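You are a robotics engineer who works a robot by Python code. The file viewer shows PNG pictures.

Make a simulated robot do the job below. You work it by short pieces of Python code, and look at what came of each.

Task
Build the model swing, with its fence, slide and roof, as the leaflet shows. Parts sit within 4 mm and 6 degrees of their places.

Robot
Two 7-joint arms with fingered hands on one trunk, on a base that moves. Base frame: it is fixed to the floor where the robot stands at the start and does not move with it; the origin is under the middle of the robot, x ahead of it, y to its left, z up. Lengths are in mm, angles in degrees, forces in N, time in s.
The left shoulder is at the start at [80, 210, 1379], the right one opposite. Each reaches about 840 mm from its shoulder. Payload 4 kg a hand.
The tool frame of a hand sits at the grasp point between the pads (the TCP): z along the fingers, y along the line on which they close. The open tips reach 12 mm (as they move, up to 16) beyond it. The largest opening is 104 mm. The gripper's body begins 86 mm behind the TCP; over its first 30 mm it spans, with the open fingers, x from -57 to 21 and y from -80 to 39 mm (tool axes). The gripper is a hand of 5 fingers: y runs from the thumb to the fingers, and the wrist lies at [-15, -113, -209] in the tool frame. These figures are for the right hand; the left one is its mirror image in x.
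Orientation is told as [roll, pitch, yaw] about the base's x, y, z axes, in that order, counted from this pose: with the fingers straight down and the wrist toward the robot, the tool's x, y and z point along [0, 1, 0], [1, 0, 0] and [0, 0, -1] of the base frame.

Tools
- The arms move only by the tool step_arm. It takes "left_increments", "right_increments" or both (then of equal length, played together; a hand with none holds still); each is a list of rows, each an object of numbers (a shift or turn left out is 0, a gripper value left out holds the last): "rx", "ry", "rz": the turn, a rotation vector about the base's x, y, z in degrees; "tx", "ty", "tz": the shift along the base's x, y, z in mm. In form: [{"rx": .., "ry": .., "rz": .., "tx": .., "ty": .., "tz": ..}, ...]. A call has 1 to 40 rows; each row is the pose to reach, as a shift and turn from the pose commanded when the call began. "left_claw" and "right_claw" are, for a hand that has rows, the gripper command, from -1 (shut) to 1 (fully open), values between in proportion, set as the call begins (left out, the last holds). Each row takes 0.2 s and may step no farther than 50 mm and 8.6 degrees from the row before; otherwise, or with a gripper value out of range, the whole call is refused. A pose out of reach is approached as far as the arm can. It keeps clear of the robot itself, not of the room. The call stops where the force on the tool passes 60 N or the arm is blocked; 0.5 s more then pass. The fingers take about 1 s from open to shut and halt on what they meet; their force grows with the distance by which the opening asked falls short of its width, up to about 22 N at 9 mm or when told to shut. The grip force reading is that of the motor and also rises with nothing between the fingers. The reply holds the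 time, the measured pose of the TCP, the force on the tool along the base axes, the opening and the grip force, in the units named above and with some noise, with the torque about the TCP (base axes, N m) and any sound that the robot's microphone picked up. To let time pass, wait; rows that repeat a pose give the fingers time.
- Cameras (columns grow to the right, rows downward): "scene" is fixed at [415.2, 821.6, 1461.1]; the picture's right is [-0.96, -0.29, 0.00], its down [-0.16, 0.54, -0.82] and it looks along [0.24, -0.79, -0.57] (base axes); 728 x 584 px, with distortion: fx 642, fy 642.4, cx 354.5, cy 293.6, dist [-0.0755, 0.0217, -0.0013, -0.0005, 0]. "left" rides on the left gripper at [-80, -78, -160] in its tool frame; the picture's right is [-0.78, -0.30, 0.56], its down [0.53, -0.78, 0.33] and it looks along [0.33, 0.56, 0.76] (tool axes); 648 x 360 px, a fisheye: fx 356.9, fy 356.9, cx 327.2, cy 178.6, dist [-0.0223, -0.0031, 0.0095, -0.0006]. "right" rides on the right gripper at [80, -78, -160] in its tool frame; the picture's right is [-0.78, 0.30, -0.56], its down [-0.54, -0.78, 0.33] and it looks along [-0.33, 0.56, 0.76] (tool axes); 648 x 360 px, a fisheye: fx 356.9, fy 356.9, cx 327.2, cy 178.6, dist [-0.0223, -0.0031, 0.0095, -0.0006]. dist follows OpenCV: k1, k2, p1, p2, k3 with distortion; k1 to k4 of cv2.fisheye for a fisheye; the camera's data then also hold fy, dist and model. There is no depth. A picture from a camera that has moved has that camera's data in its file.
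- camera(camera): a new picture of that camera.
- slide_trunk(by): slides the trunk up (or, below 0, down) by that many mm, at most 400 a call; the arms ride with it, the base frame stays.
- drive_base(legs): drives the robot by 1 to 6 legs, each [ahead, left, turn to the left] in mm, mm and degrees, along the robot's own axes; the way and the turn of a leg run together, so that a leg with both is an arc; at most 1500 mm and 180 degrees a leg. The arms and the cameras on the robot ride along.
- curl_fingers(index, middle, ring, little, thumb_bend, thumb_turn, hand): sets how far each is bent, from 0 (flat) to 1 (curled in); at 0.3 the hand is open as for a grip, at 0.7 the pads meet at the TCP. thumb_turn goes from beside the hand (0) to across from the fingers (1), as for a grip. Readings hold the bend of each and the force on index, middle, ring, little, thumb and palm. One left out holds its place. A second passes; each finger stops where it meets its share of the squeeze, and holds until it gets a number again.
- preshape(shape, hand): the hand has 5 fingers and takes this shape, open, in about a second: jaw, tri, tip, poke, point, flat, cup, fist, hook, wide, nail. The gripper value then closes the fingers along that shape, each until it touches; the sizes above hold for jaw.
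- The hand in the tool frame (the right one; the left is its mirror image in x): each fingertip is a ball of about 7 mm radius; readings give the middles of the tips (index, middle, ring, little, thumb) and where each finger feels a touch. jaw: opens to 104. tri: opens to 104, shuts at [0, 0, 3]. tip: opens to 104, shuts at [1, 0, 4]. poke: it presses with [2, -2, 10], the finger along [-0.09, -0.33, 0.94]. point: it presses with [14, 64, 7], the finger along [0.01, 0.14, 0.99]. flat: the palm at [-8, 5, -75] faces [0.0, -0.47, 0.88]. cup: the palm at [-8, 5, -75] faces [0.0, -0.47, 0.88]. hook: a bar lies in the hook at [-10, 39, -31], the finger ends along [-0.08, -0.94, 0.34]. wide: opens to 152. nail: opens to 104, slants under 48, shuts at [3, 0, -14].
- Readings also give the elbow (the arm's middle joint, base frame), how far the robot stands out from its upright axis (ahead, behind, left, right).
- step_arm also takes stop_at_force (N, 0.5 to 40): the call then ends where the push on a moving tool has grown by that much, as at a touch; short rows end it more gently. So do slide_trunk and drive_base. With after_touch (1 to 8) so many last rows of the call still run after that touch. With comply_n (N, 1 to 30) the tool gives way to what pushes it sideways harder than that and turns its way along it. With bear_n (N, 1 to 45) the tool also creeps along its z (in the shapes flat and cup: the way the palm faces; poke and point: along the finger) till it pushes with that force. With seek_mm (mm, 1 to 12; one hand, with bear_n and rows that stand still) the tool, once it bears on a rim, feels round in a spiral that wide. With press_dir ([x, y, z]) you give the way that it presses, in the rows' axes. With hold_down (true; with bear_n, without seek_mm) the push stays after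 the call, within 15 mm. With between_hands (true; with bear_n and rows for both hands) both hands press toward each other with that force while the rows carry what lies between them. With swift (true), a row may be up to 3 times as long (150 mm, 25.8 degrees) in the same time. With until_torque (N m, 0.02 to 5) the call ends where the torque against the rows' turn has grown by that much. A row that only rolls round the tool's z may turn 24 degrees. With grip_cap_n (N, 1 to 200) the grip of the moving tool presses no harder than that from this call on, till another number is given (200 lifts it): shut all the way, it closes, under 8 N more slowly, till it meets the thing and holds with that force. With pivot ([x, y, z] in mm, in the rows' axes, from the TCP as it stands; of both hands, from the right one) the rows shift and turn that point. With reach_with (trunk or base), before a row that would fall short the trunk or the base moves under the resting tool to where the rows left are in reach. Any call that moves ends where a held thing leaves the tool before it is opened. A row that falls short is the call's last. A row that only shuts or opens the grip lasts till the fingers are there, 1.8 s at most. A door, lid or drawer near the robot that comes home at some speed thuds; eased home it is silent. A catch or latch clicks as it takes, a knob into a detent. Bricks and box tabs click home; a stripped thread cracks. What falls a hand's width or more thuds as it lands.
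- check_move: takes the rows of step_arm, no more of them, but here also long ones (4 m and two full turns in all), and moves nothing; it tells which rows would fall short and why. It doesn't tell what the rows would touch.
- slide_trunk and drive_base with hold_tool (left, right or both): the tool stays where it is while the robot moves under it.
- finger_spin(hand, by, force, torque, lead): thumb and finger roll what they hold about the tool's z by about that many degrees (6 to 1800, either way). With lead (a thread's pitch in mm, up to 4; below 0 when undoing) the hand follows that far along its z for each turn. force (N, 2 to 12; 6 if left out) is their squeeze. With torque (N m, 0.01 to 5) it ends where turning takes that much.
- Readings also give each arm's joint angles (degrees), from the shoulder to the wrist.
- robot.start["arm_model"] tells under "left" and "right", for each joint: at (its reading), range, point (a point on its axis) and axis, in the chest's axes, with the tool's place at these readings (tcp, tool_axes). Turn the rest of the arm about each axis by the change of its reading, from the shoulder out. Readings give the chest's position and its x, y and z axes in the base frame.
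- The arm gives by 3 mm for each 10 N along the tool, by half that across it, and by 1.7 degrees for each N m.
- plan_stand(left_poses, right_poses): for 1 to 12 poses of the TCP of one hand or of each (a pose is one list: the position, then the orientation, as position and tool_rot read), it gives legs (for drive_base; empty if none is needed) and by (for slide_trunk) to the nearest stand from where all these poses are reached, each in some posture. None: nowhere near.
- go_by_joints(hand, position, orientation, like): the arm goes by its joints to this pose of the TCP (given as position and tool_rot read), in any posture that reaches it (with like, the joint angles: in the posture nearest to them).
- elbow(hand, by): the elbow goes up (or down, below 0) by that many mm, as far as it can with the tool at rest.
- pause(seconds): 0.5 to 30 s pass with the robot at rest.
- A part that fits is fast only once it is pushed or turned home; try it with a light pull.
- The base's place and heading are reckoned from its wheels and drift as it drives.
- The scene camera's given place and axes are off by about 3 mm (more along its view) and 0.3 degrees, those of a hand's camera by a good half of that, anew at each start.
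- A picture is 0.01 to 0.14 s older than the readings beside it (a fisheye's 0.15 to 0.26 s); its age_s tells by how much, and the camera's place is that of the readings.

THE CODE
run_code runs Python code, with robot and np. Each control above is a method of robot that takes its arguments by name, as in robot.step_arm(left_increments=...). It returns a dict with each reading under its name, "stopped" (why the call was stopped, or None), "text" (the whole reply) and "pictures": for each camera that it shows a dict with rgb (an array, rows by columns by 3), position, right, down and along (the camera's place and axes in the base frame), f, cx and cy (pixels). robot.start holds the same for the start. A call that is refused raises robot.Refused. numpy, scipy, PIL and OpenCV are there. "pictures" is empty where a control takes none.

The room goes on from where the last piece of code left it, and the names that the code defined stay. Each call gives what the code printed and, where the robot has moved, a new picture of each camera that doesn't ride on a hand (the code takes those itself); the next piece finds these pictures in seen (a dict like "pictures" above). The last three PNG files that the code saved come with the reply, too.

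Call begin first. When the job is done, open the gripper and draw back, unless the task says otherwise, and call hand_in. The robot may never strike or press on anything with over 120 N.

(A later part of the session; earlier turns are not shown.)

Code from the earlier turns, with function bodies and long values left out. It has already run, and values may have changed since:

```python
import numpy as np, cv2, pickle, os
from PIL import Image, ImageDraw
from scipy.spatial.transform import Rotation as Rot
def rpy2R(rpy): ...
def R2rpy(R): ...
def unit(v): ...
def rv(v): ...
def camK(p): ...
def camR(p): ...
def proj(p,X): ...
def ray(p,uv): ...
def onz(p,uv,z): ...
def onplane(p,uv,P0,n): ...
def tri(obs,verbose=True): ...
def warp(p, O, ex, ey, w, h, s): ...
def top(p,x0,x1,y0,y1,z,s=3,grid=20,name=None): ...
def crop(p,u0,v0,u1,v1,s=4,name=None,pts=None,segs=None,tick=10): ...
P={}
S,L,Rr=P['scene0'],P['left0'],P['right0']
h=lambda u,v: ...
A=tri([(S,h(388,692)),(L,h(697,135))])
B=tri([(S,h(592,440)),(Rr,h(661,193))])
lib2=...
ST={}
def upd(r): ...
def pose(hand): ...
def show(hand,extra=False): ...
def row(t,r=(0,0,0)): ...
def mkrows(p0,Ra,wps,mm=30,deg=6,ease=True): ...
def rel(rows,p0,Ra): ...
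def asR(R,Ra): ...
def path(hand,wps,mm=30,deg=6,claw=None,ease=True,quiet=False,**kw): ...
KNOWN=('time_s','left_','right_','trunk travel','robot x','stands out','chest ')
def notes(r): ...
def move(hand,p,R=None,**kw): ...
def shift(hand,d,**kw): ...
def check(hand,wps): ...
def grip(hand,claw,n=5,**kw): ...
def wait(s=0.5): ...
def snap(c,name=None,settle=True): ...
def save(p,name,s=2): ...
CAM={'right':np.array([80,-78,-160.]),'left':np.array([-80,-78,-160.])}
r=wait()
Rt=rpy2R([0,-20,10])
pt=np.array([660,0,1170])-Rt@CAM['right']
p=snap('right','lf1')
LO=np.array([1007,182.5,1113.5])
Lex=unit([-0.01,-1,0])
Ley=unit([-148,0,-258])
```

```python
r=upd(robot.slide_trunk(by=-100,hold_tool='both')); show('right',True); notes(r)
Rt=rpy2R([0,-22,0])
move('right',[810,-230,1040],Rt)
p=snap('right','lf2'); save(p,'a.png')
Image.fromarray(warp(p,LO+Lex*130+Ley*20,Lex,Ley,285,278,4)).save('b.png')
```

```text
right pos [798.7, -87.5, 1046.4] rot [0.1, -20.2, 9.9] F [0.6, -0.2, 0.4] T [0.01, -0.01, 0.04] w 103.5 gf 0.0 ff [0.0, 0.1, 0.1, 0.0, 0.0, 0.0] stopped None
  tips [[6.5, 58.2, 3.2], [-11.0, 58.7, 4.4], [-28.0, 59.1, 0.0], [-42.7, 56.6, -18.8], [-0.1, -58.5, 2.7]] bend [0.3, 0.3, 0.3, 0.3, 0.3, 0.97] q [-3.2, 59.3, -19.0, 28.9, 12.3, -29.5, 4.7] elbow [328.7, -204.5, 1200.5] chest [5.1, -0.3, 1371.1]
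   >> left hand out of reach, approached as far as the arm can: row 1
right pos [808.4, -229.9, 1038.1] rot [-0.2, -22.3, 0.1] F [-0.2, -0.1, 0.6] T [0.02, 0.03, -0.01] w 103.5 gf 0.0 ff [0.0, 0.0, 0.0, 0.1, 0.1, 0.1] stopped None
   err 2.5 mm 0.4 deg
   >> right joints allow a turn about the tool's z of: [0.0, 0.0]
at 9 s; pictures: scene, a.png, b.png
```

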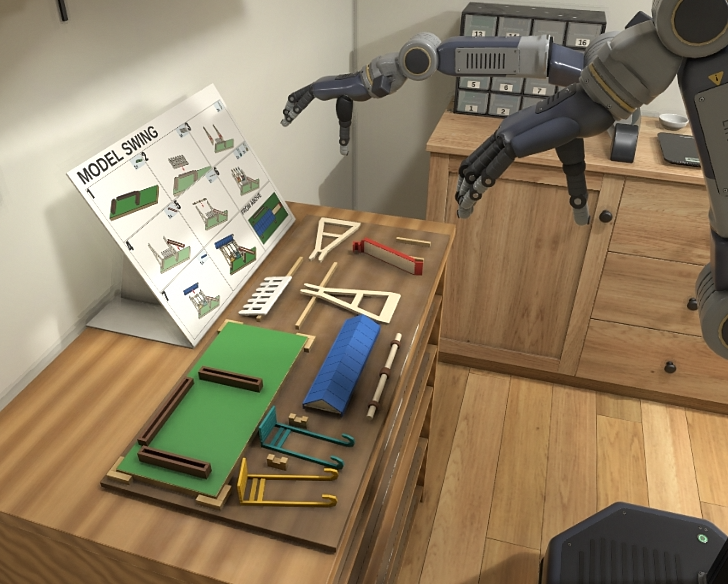

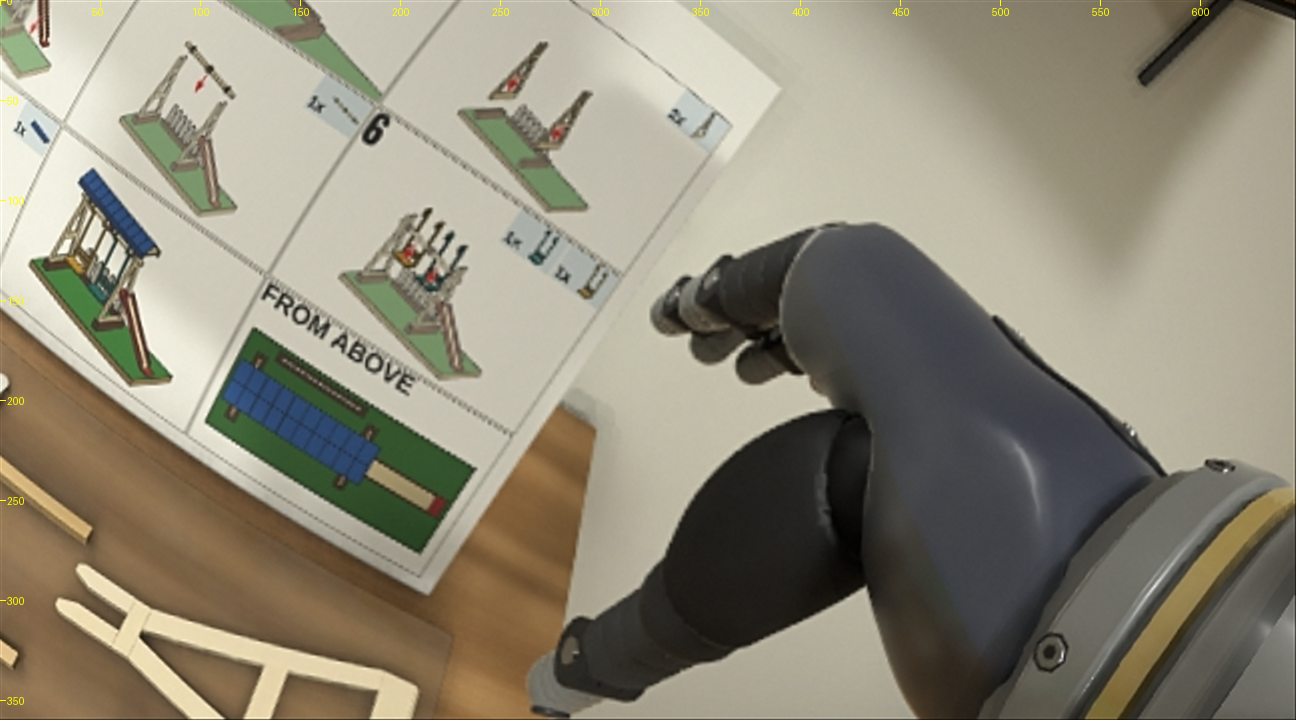

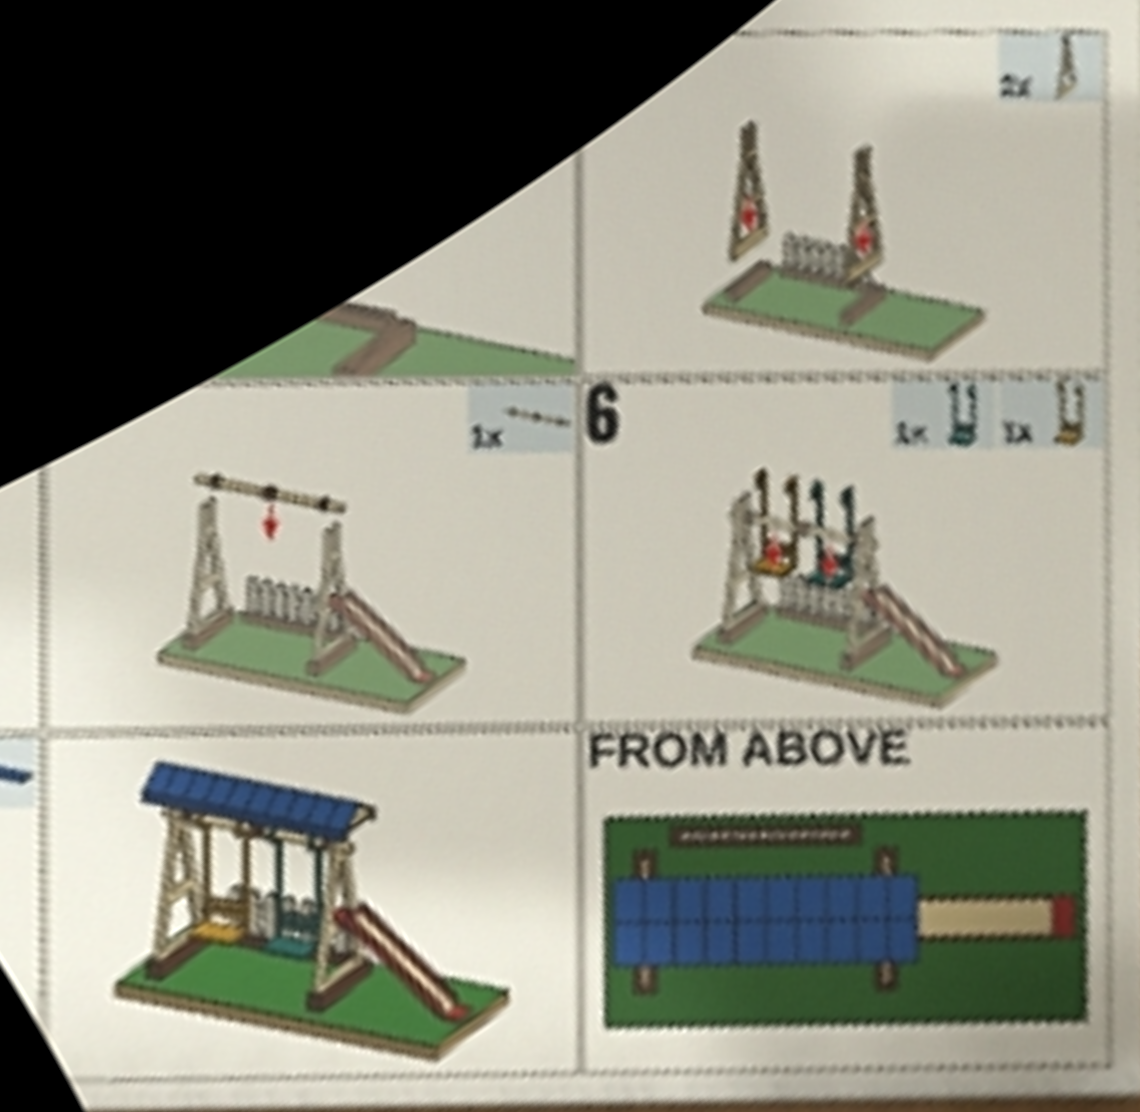

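```python
r=upd(robot.slide_trunk(by=-100,hold_tool='right')); show('right',True); show('left',True); notes(r)
Rt=rpy2R([0,-22,0])
move('right',[865,-200,1010],Rt)
p=snap('right','lf3')
Image.fromarray(warp(p,LO+Lex*270+Ley*110,Lex,Ley,145,185,6)).save('a.png')
move('right',[838,-90,965],Rt)
p=snap('right','lf4')
Image.fromarray(warp(p,LO+Lex*130+Ley*195,Lex,Ley,150,100,9)).save('b.png')
save(p,'c.png')
```

```text
right pos [808.2, -229.2, 1039.2] rot [-0.2, -22.1, 0.1] F [1.1, 0.1, -0.3] T [-0.03, 0.02, -0.02] w 103.5 gf 0.2 ff [0.1, 0.1, 0.0, 0.0, 0.0, 0.0] stopped None
  tips [[6.5, 58.2, 3.2], [-11.0, 58.7, 4.4], [-28.0, 59.1, 0.0], [-42.7, 56.6, -18.8], [-0.1, -58.5, 2.7]] bend [0.3, 0.3, 0.3, 0.3, 0.3, 0.97] q [9.7, 61.8, -17.3, 41.5, 13.0, -42.4, 2.7] elbow [331.1, -258.8, 1112.3] chest [5.0, -1.7, 1269.7]
left pos [418.6, 187.7, 1051.9] rot [0.0, 0.1, -0.2] F [-0.5, 0.4, -0.3] T [0.02, -0.02, 0.0] w 103.4 gf 0.1 ff [0.0, 0.1, 0.0, 0.0, 0.0, 0.1] stopped None
  tips [[-6.6, 58.3, 3.1], [11.2, 58.6, 2.6], [28.1, 59.7, -0.1], [43.7, 56.8, -18.6], [0.2, -59.2, 1.7]] bend [0.3, 0.3, 0.3, 0.3, 0.3, 0.97] q [-2.1, 23.3, 0.2, 128.9, -1.3, -115.2, 0.9] elbow [178.2, 203.3, 989.3] chest [5.0, -1.7, 1269.7]
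right pos [857.1, -205.1, 1015.0] rot [-0.2, -22.0, 0.1] F [-0.1, 0.1, -0.3] T [-0.01, -0.01, 0.01] w 103.5 gf 0.0 ff [0.0, 0.0, 0.0, 0.0, 0.1, 0.0] stopped None
   err 10.6 mm 0.2 deg
   >> right hand out of reach, approached as far as the arm can: row 5 (row 5: joint 4 at its end (1 is at the shoulder); short by 5.0 mm and 0.0 degrees)
   >> right joints allow a turn about the tool's z of: [0.0, 0.0]
right pos [837.2, -91.0, 964.0] rot [-0.3, -22.0, 0.1] F [-0.2, -0.4, -0.4] T [-0.03, -0.03, -0.05] w 103.5 gf 0.0 ff [0.0, 0.0, 0.0, 0.0, 0.0, 0.1] stopped None
   err 1.6 mm 0.3 deg
   >> right joints allow a turn about the tool's z of: [0.0, 0.0]
at 16 s; pictures: scene, a.png, b.png, c.png
```

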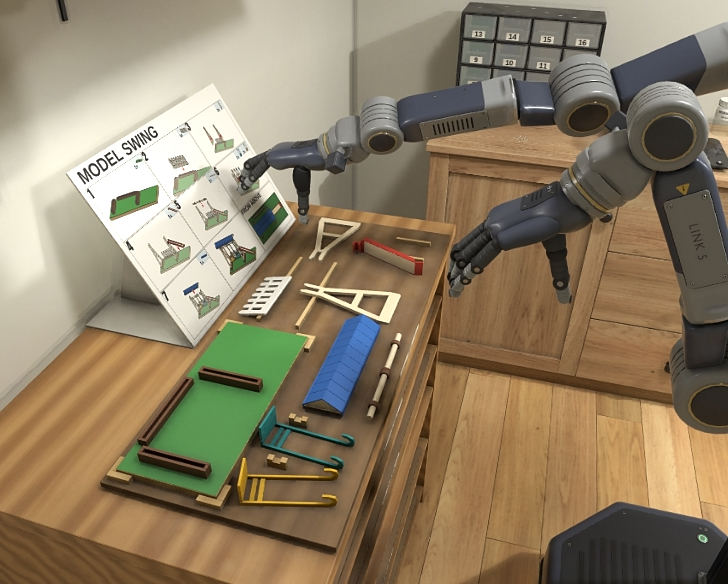

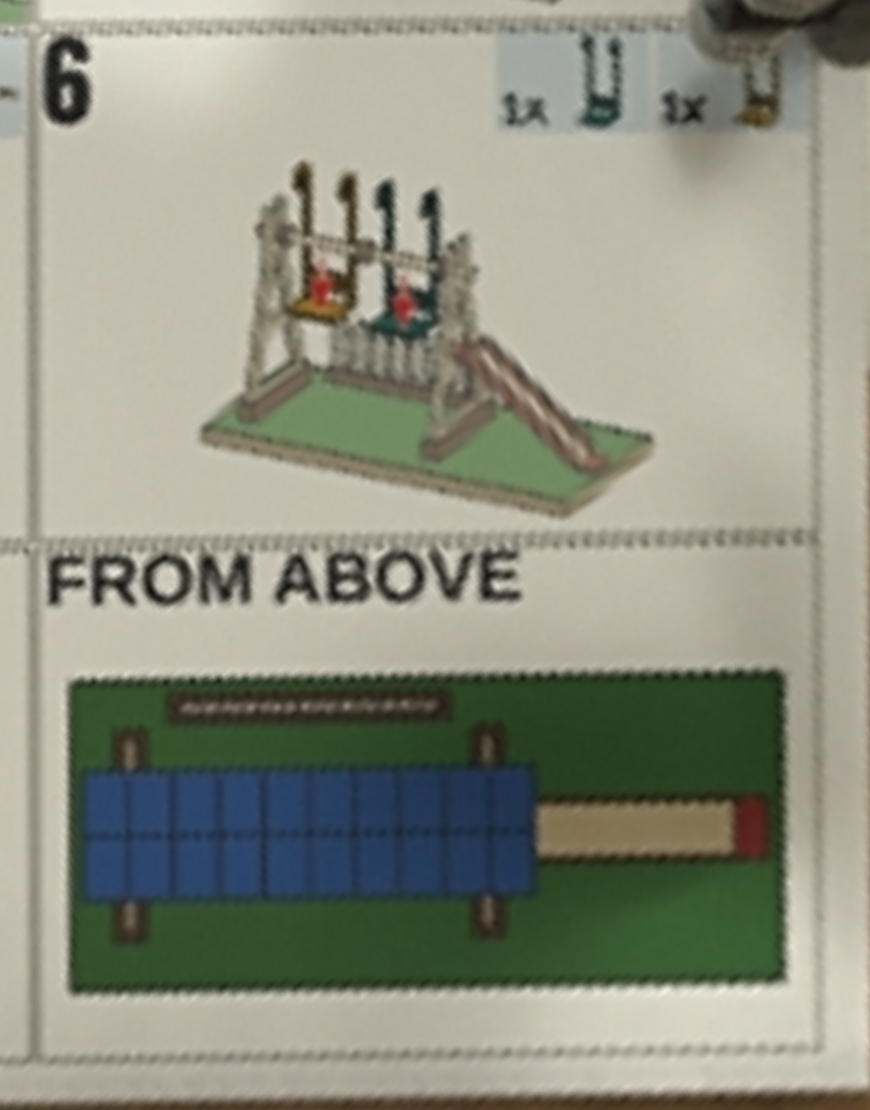

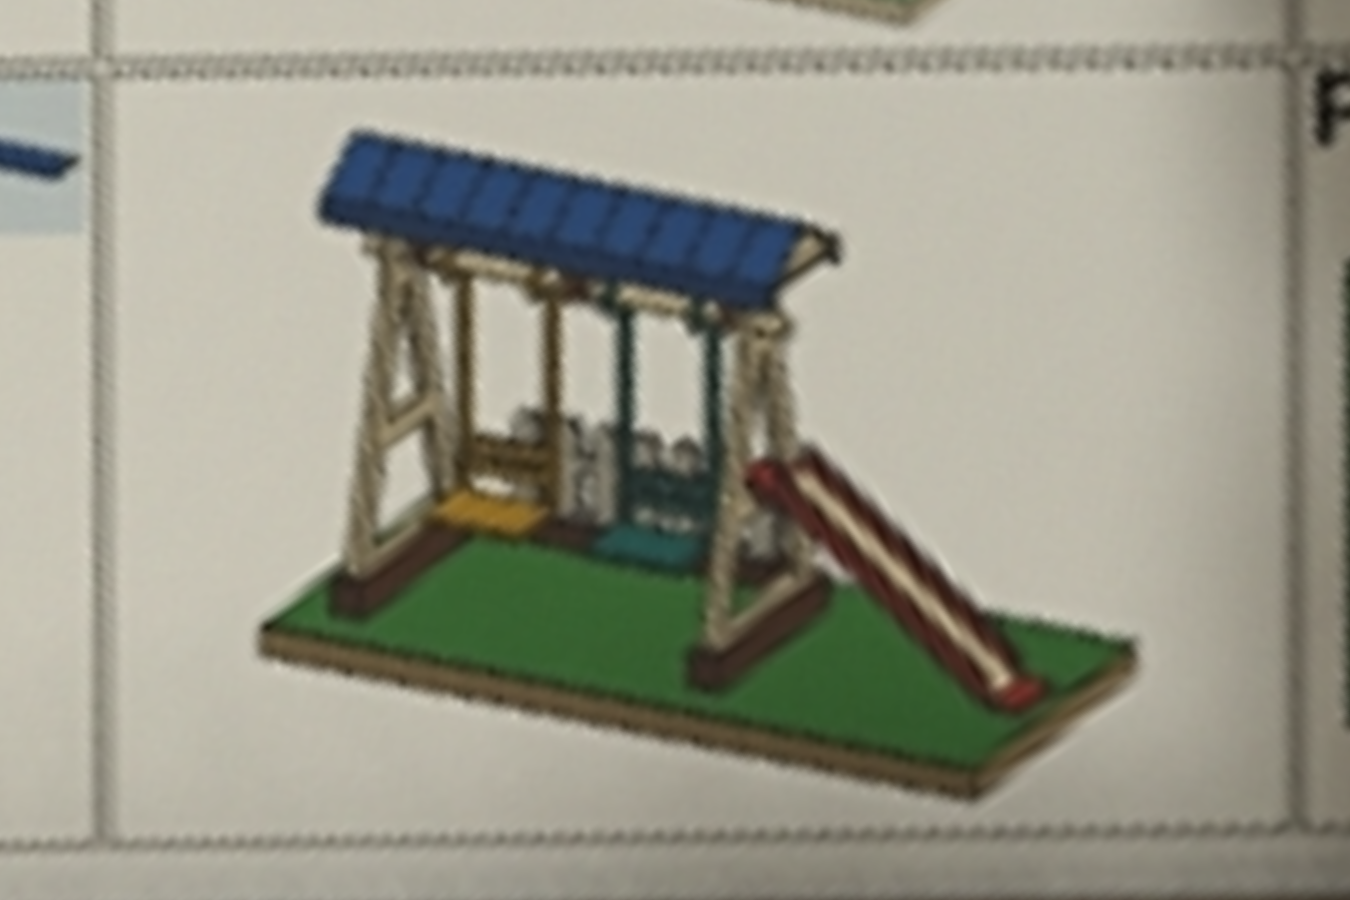

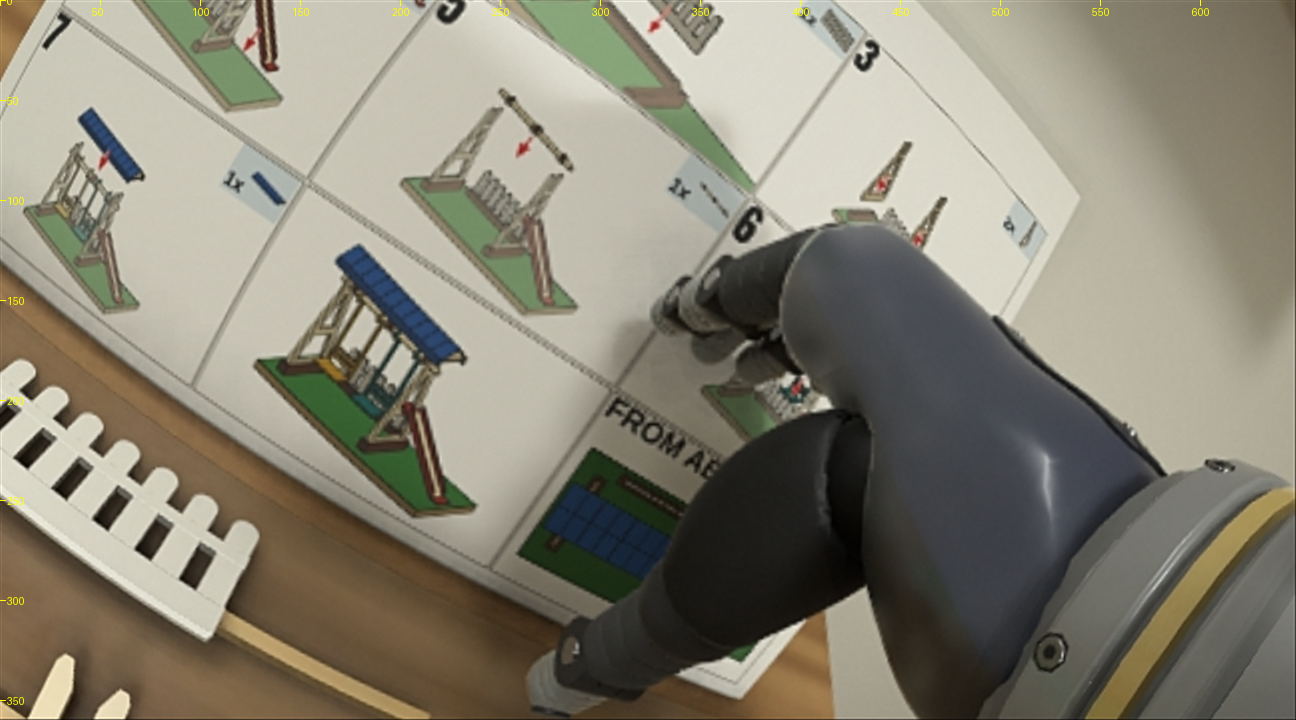

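```python
print(onz(S,(546,548),250),onz(S,(546,548),330))
Rt=rpy2R([0,0,0])
path('right',[([780,-90,980],[0,-10,0]),([745,-120,950],Rt)])
p=snap('right','s1'); save(p,'a.png')
move('right',[745,-260,950],Rt)
p=snap('right','s2'); save(p,'b.png')
move('right',[640,-230,950],Rt)
p=snap('right','s3'); save(p,'c.png')
```

```text
[253.9 -58.2 250. ] [264.5  -0.1 330. ]
right pos [743.3, -118.1, 952.5] rot [0.3, 0.2, 0.0] F [0.5, -0.2, 0.1] T [-0.05, 0.01, 0.02] w 103.5 gf 0.0 ff [0.0, 0.1, 0.0, 0.1, 0.0, 0.0] stopped None
   err 3.6 mm 0.4 deg
   >> right joints allow a turn about the tool's z of: [40.0, -40.0]
right pos [745.5, -261.8, 949.3] rot [-0.1, -0.4, 0.0] F [0.1, -1.0, 0.9] T [0.01, -0.01, -0.03] w 103.5 gf 0.0 ff [0.0, 0.1, 0.0, 0.0, 0.1, 0.1] stopped None
   err 2.0 mm 0.4 deg
   >> right joints allow a turn about the tool's z of: [50.0, -30.0]
right pos [637.8, -229.6, 948.3] rot [0.1, 0.3, 0.0] F [0.5, 0.6, -0.2] T [0.02, 0.0, -0.03] w 103.5 gf 0.0 ff [0.0, 0.1, 0.1, 0.0, 0.0, 0.0] stopped None
   err 2.8 mm 0.3 deg
   >> right joints allow a turn about the tool's z of: [110.0, -90.0]
at 24 s; pictures: scene, a.png, b.png, c.png
```

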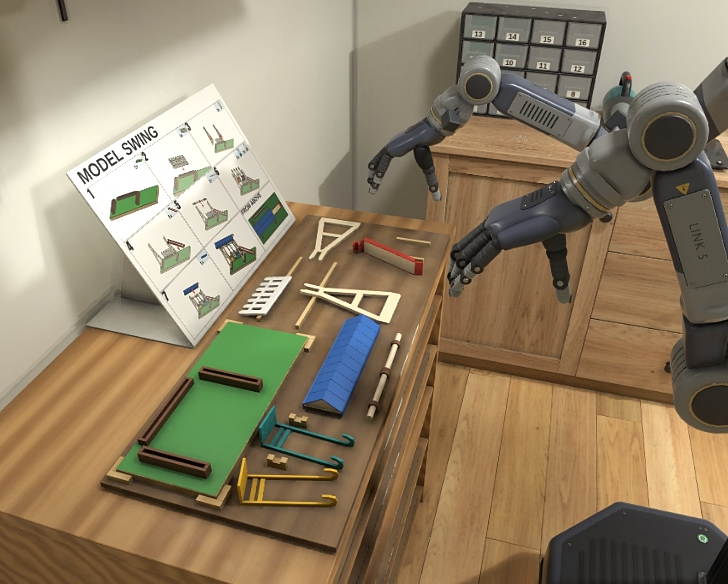

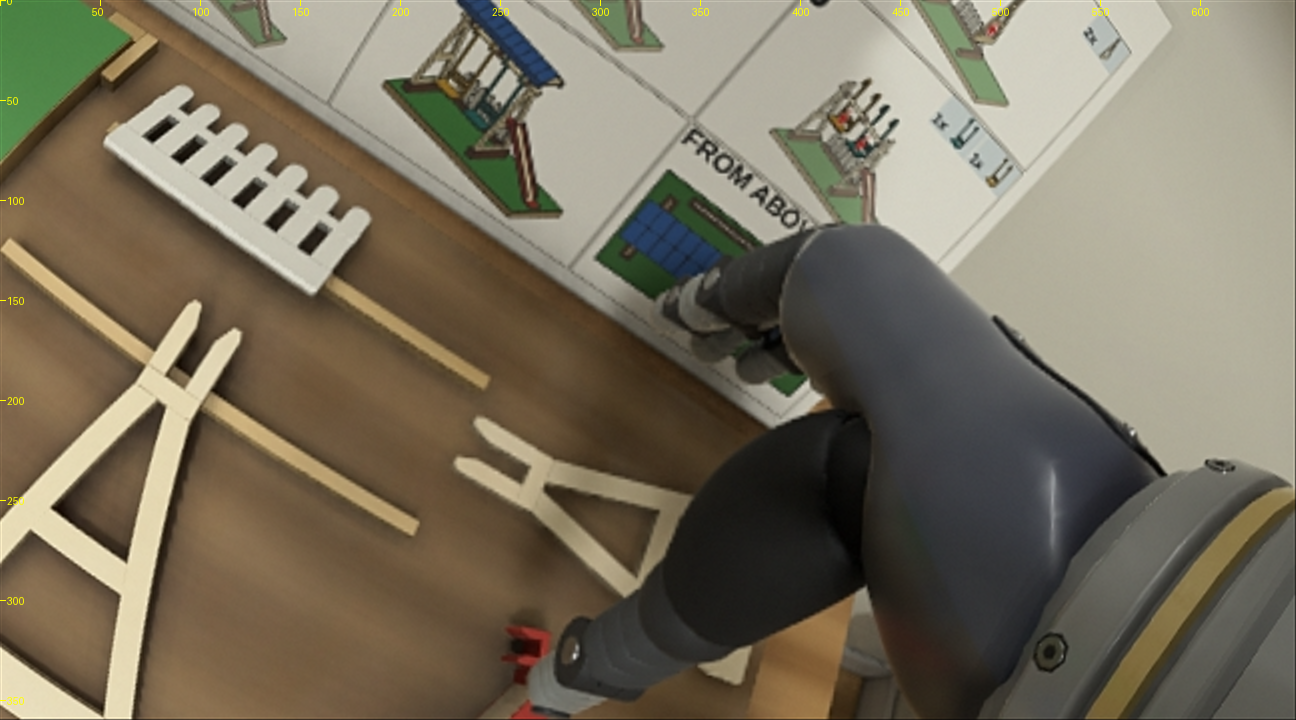

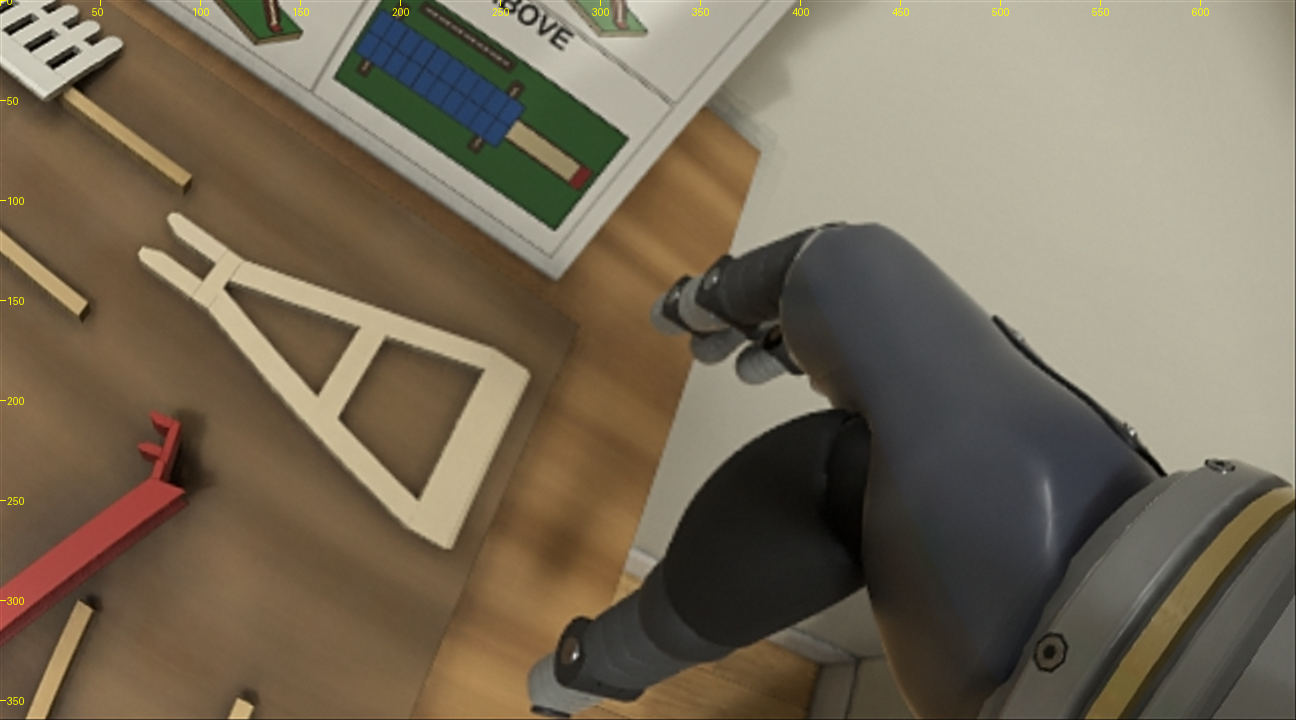

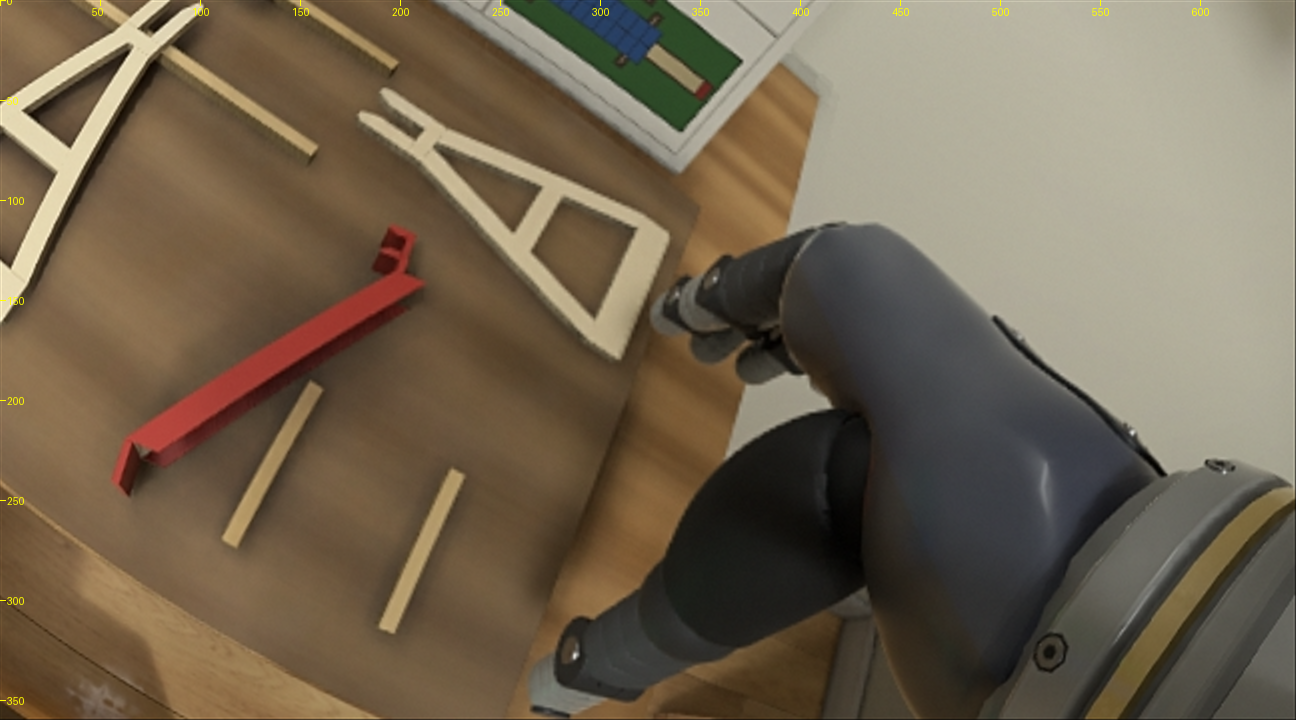

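```python
move('right',[620,-100,955],Rt)
p=snap('right','s4'); save(p,'a.png')
move('right',[560,-230,1020],Rt)
move('left',[640,140,955],Rt)
p=snap('left','s5'); save(p,'b.png')
move('left',[640,300,955],Rt)
p=snap('left','s6'); save(p,'c.png')
```

```text
right pos [620.0, -97.3, 956.5] rot [0.2, -0.1, -0.1] F [-0.6, -0.6, 0.0] T [-0.03, 0.01, -0.01] w 103.5 gf 0.0 ff [0.0, 0.1, 0.1, 0.0, 0.1, 0.0] stopped None
   err 3.1 mm 0.2 deg
   >> right joints allow a turn about the tool's z of: [100.0, -110.0]
right pos [560.6, -231.4, 1019.6] rot [-0.4, 0.1, -0.1] F [-0.5, 0.0, 0.2] T [0.0, -0.01, 0.05] w 103.5 gf 0.1 ff [0.0, 0.0, 0.1, 0.1, 0.0, 0.1] stopped None
   err 1.6 mm 0.4 deg
   >> right joints allow a turn about the tool's z of: [150.0, -140.0]
left pos [639.8, 141.1, 955.6] rot [0.0, 0.1, -0.2] F [-0.1, 0.6, -0.1] T [-0.01, 0.02, 0.01] w 103.9 gf 0.0 ff [0.0, 0.0, 0.1, 0.0, 0.1, 0.0] stopped None
   err 1.3 mm 0.2 deg
   >> left joints allow a turn about the tool's z of: [90.0, -90.0]
left pos [640.1, 299.0, 954.9] rot [-0.1, -0.2, 0.2] F [-0.9, 0.5, 0.7] T [-0.04, -0.01, 0.01] w 103.9 gf 0.2 ff [0.0, 0.1, 0.1, 0.0, 0.0, 0.1] stopped None
   err 1.0 mm 0.3 deg
   >> left joints allow a turn about the tool's z of: [80.0, -110.0]
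at 37 s; pictures: scene, a.png, b.png, c.png
```

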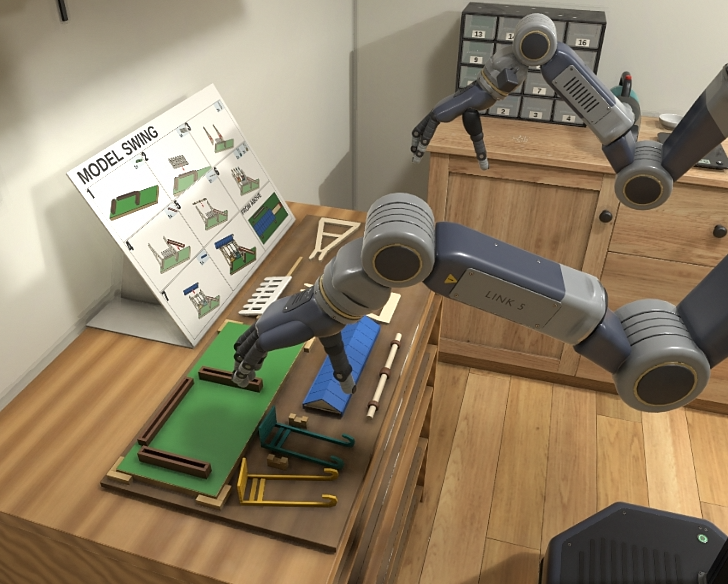

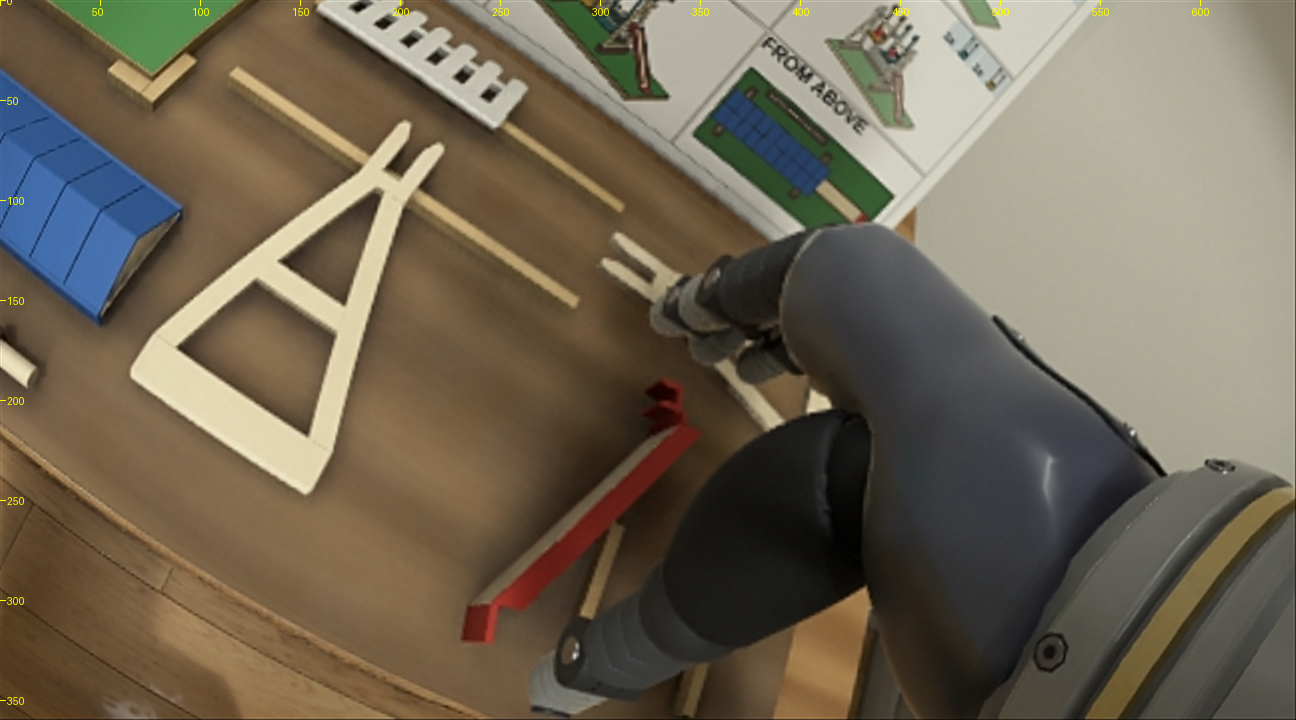

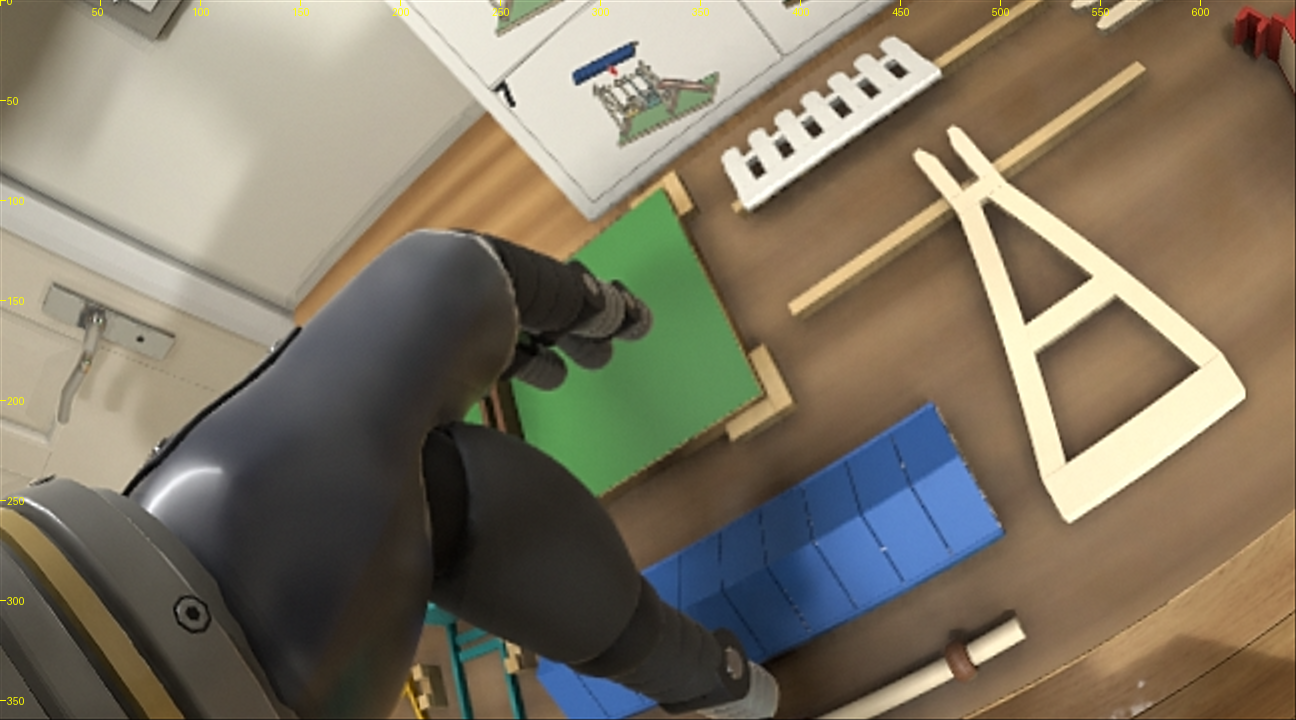

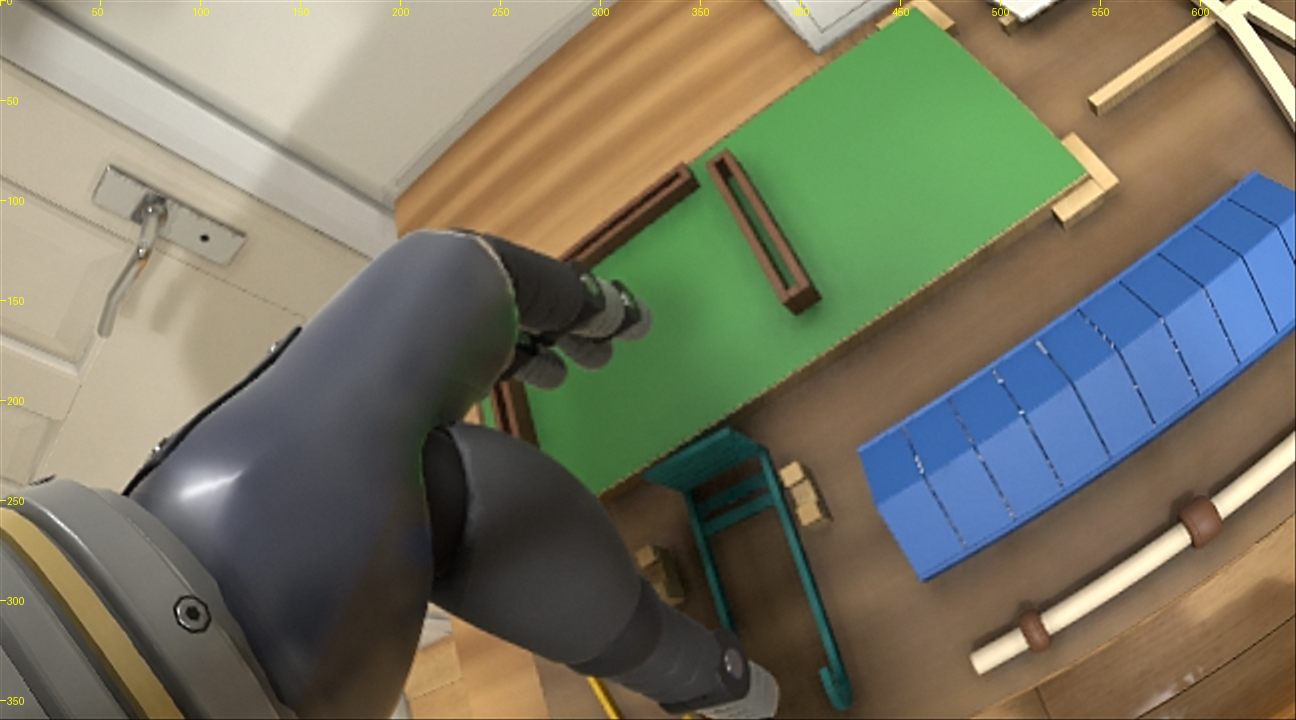

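```python
move('left',[650,440,960],Rt)
p=snap('left','s7'); save(p,'a.png')
move('left',[750,440,960],[0,-8,0])
p=snap('left','s8'); save(p,'b.png')
move('left',[760,300,960],[0,-8,0])
p=snap('left','s9'); save(p,'c.png')
```

```text
left pos [646.8, 441.0, 959.2] rot [-0.1, -0.2, 0.2] F [0.1, 0.2, -1.2] T [-0.04, -0.02, 0.01] w 103.9 gf 0.1 ff [0.0, 0.0, 0.1, 0.0, 0.0, 0.0] stopped None
   err 3.4 mm 0.3 deg
   >> left joints allow a turn about the tool's z of: [40.0, -100.0]
left pos [751.2, 439.0, 959.5] rot [0.1, -7.7, 0.0] F [-0.4, 0.7, 0.1] T [0.01, 0.02, 0.02] w 103.9 gf 0.1 ff [0.1, 0.0, 0.1, 0.0, 0.0, 0.0] stopped None
   err 1.6 mm 0.3 deg
   >> left joints allow a turn about the tool's z of: [0.0, -60.0]
left pos [761.1, 300.0, 960.0] rot [0.2, -8.1, 0.1] F [0.6, 0.5, 0.4] T [-0.02, 0.01, 0.02] w 103.9 gf 0.0 ff [0.0, 0.0, 0.0, 0.0, 0.1, 0.1] stopped None
   err 1.1 mm 0.3 deg
   >> left joints allow a turn about the tool's z of: [30.0, -60.0]
at 47 s; pictures: scene, a.png, b.png, c.png
```

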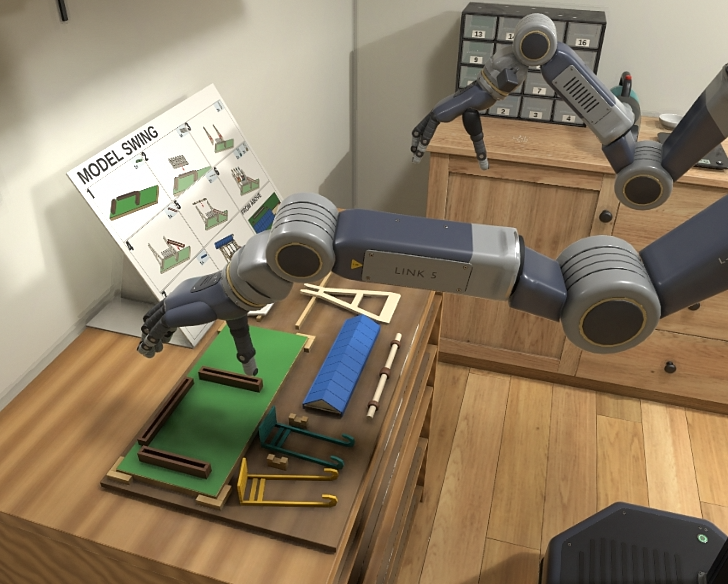

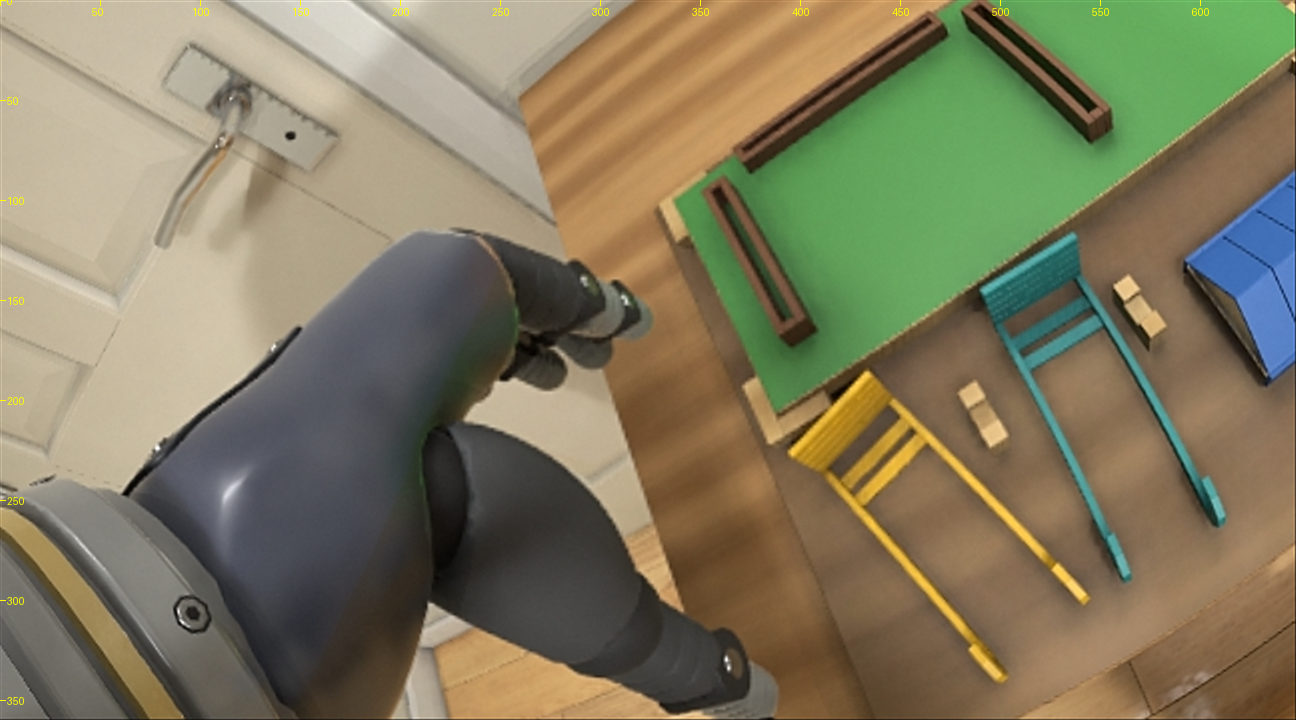

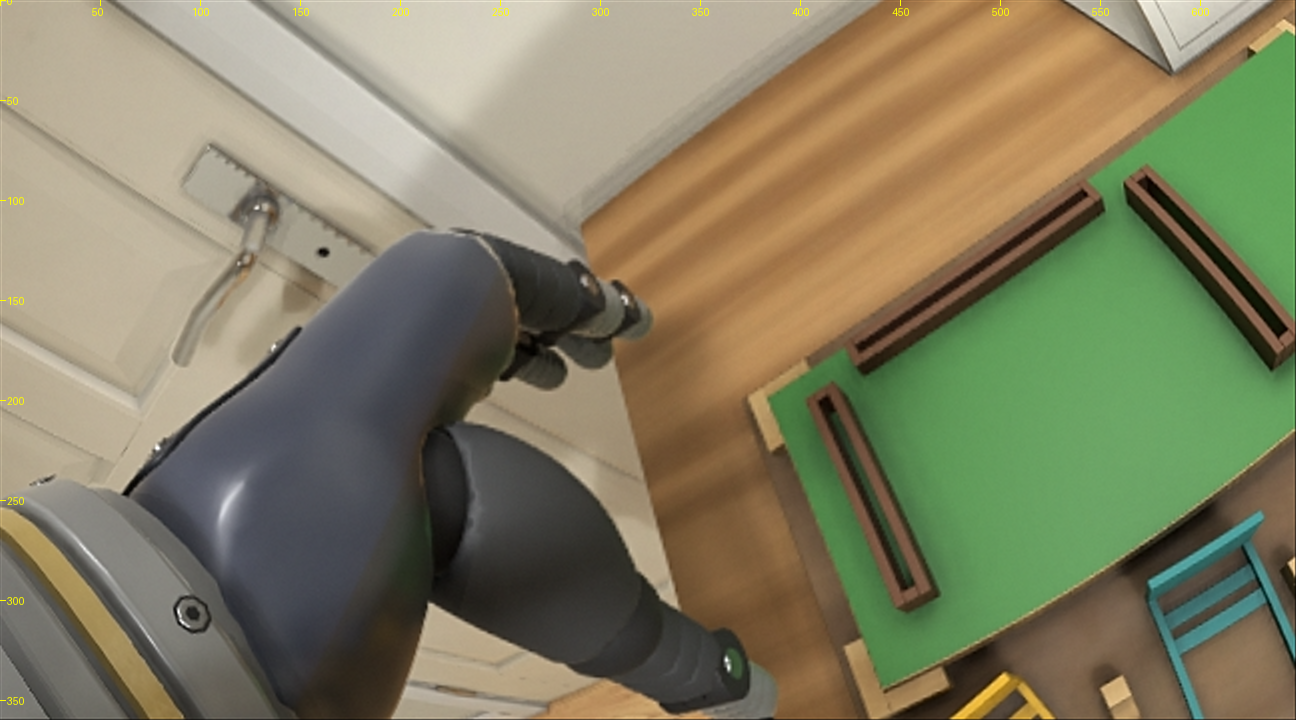

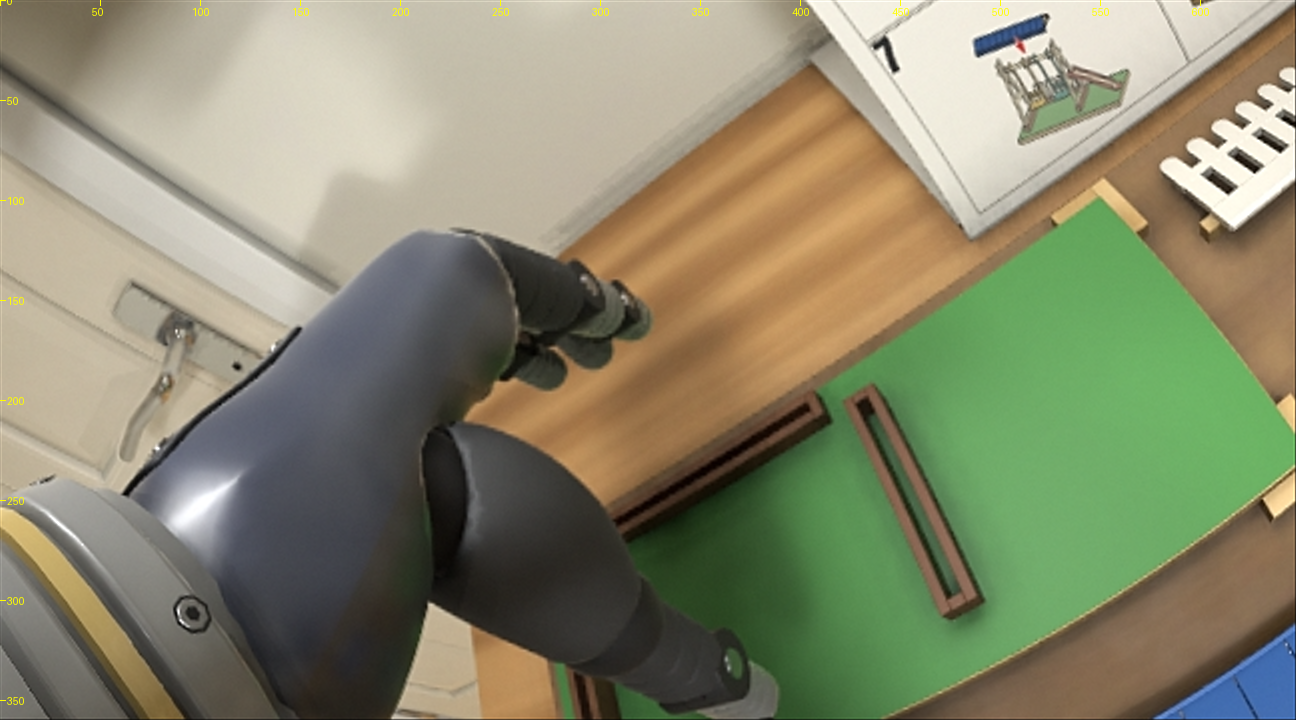

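```python
g=lambda n,u,v:(P[n],(u/2,v/2))
gs=lambda u,v:(S,h(u,v))
print('plate corners')
tri([g('s7',675,200),g('s8',768,399),gs(233,940)])
tri([g('s7',778,414),g('s8',886,689),gs(432,993)])
tri([g('s6',915,6),g('s9',1099,197),g('s5',664,188),gs(455,645)])
tri([g('s6',1087,175),g('s5',765,396),g('s4',152,77),gs(617,675)])
print('socket L top')
tri([g('s7',703,192),g('s8',807,402)]);tri([g('s7',723,177),g('s8',833,381)]);tri([g('s7',778,327),g('s8',894,602)])
print('socket R top')
tri([g('s6',706,164),g('s9',844,401),g('s8',1124,182)]);tri([g('s6',726,151),g('s9',873,383),g('s8',1147,166)])
print('board'); tri([g('s2',579,326),g('s3',699,208)])
print('frame B'); tri([g('s2',228,287),g('s3',432,149),g('s1',541,486)]); tri([g('s2',484,369),g('s3',637,226)]); tri([g('s2',419,500),g('s3',598,318)])
print('frame A'); tri([g('s4',176,346),g('s5',1067,462)]);tri([g('s4',310,436),g('s5',1200,368)]);tri([g('s4',383,194),g('s5',984,204),g('s1',167,408)])
top(P['s9'],700,850,200,340,882,s=7,grid=10,name='a.png')
top(P['s8'],700,850,240,440,882,s=7,grid=10,name='b.png')
top(P['s2'],710,820,-260,-70,863,s=7,grid=10,name='c.png')
```

```text
plate corners
tri [824.9 431.5 869.4] res [[0.1, 0.6], [-0.1, -0.4], [-0.0, -0.2]]
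tri [694.1 430.3 869.3] res [[0.0, -0.4], [-1.4, -1.2], [1.4, 0.3]]
tri [825.9 131.1 869.1] res [[-0.4, 1.6], [-1.0, -0.4], [0.5, -0.9], [0.6, -0.6]]
tri [695.4 130.8 869.5] res [[-0.7, -0.0], [-0.1, -1.8], [-1.8, 1.8], [-0.2, -0.4]]
socket L top
tri [801.1 412.5 886.7] res [[0.1, -0.1], [-0.1, 0.1]]
tri [806.5 401.3 881.5] res [[0.5, -0.3], [-0.7, 0.3]]
tri [714.2 410.1 891.8] res [[-0.5, 0.2], [0.6, -0.2]]
socket R top
tri [802.1 261.8 886.9] res [[-0.4, -0.2], [-0.0, -0.9], [0.6, 1.1]]
tri [801.7 249.8 886.9] res [[0.1, -1.0], [-0.7, -0.1], [0.4, 1.3]]
board
tri [ 844.9 -253.3  856. ] res [[-0.4, -0.4], [0.3, 0.4]]
frame B
tri [ 767.2 -122.3  859.6] res [[-0.3, -0.2], [0.7, 0.1], [-0.5, 0.0]]
tri [ 795.5 -222.8  866.2] res [[-0.6, -0.6], [0.5, 0.5]]
tri [ 736.1 -223.5  867.9] res [[-0.1, -0.1], [0.1, 0.1]]
frame A
tri [610.3  43.4 872.2] res [[-1.9, 1.8], [-0.7, -2.7]]
tri [610.4 -14.8 872.2] res [[-2.0, 2.0], [-0.8, -2.8]]
tri [714.8  13.7 866.8] res [[-1.5, 1.7], [-0.5, -2.1], [-0.3, -0.6]]
at 47 s; pictures: a.png, b.png, c.png
```

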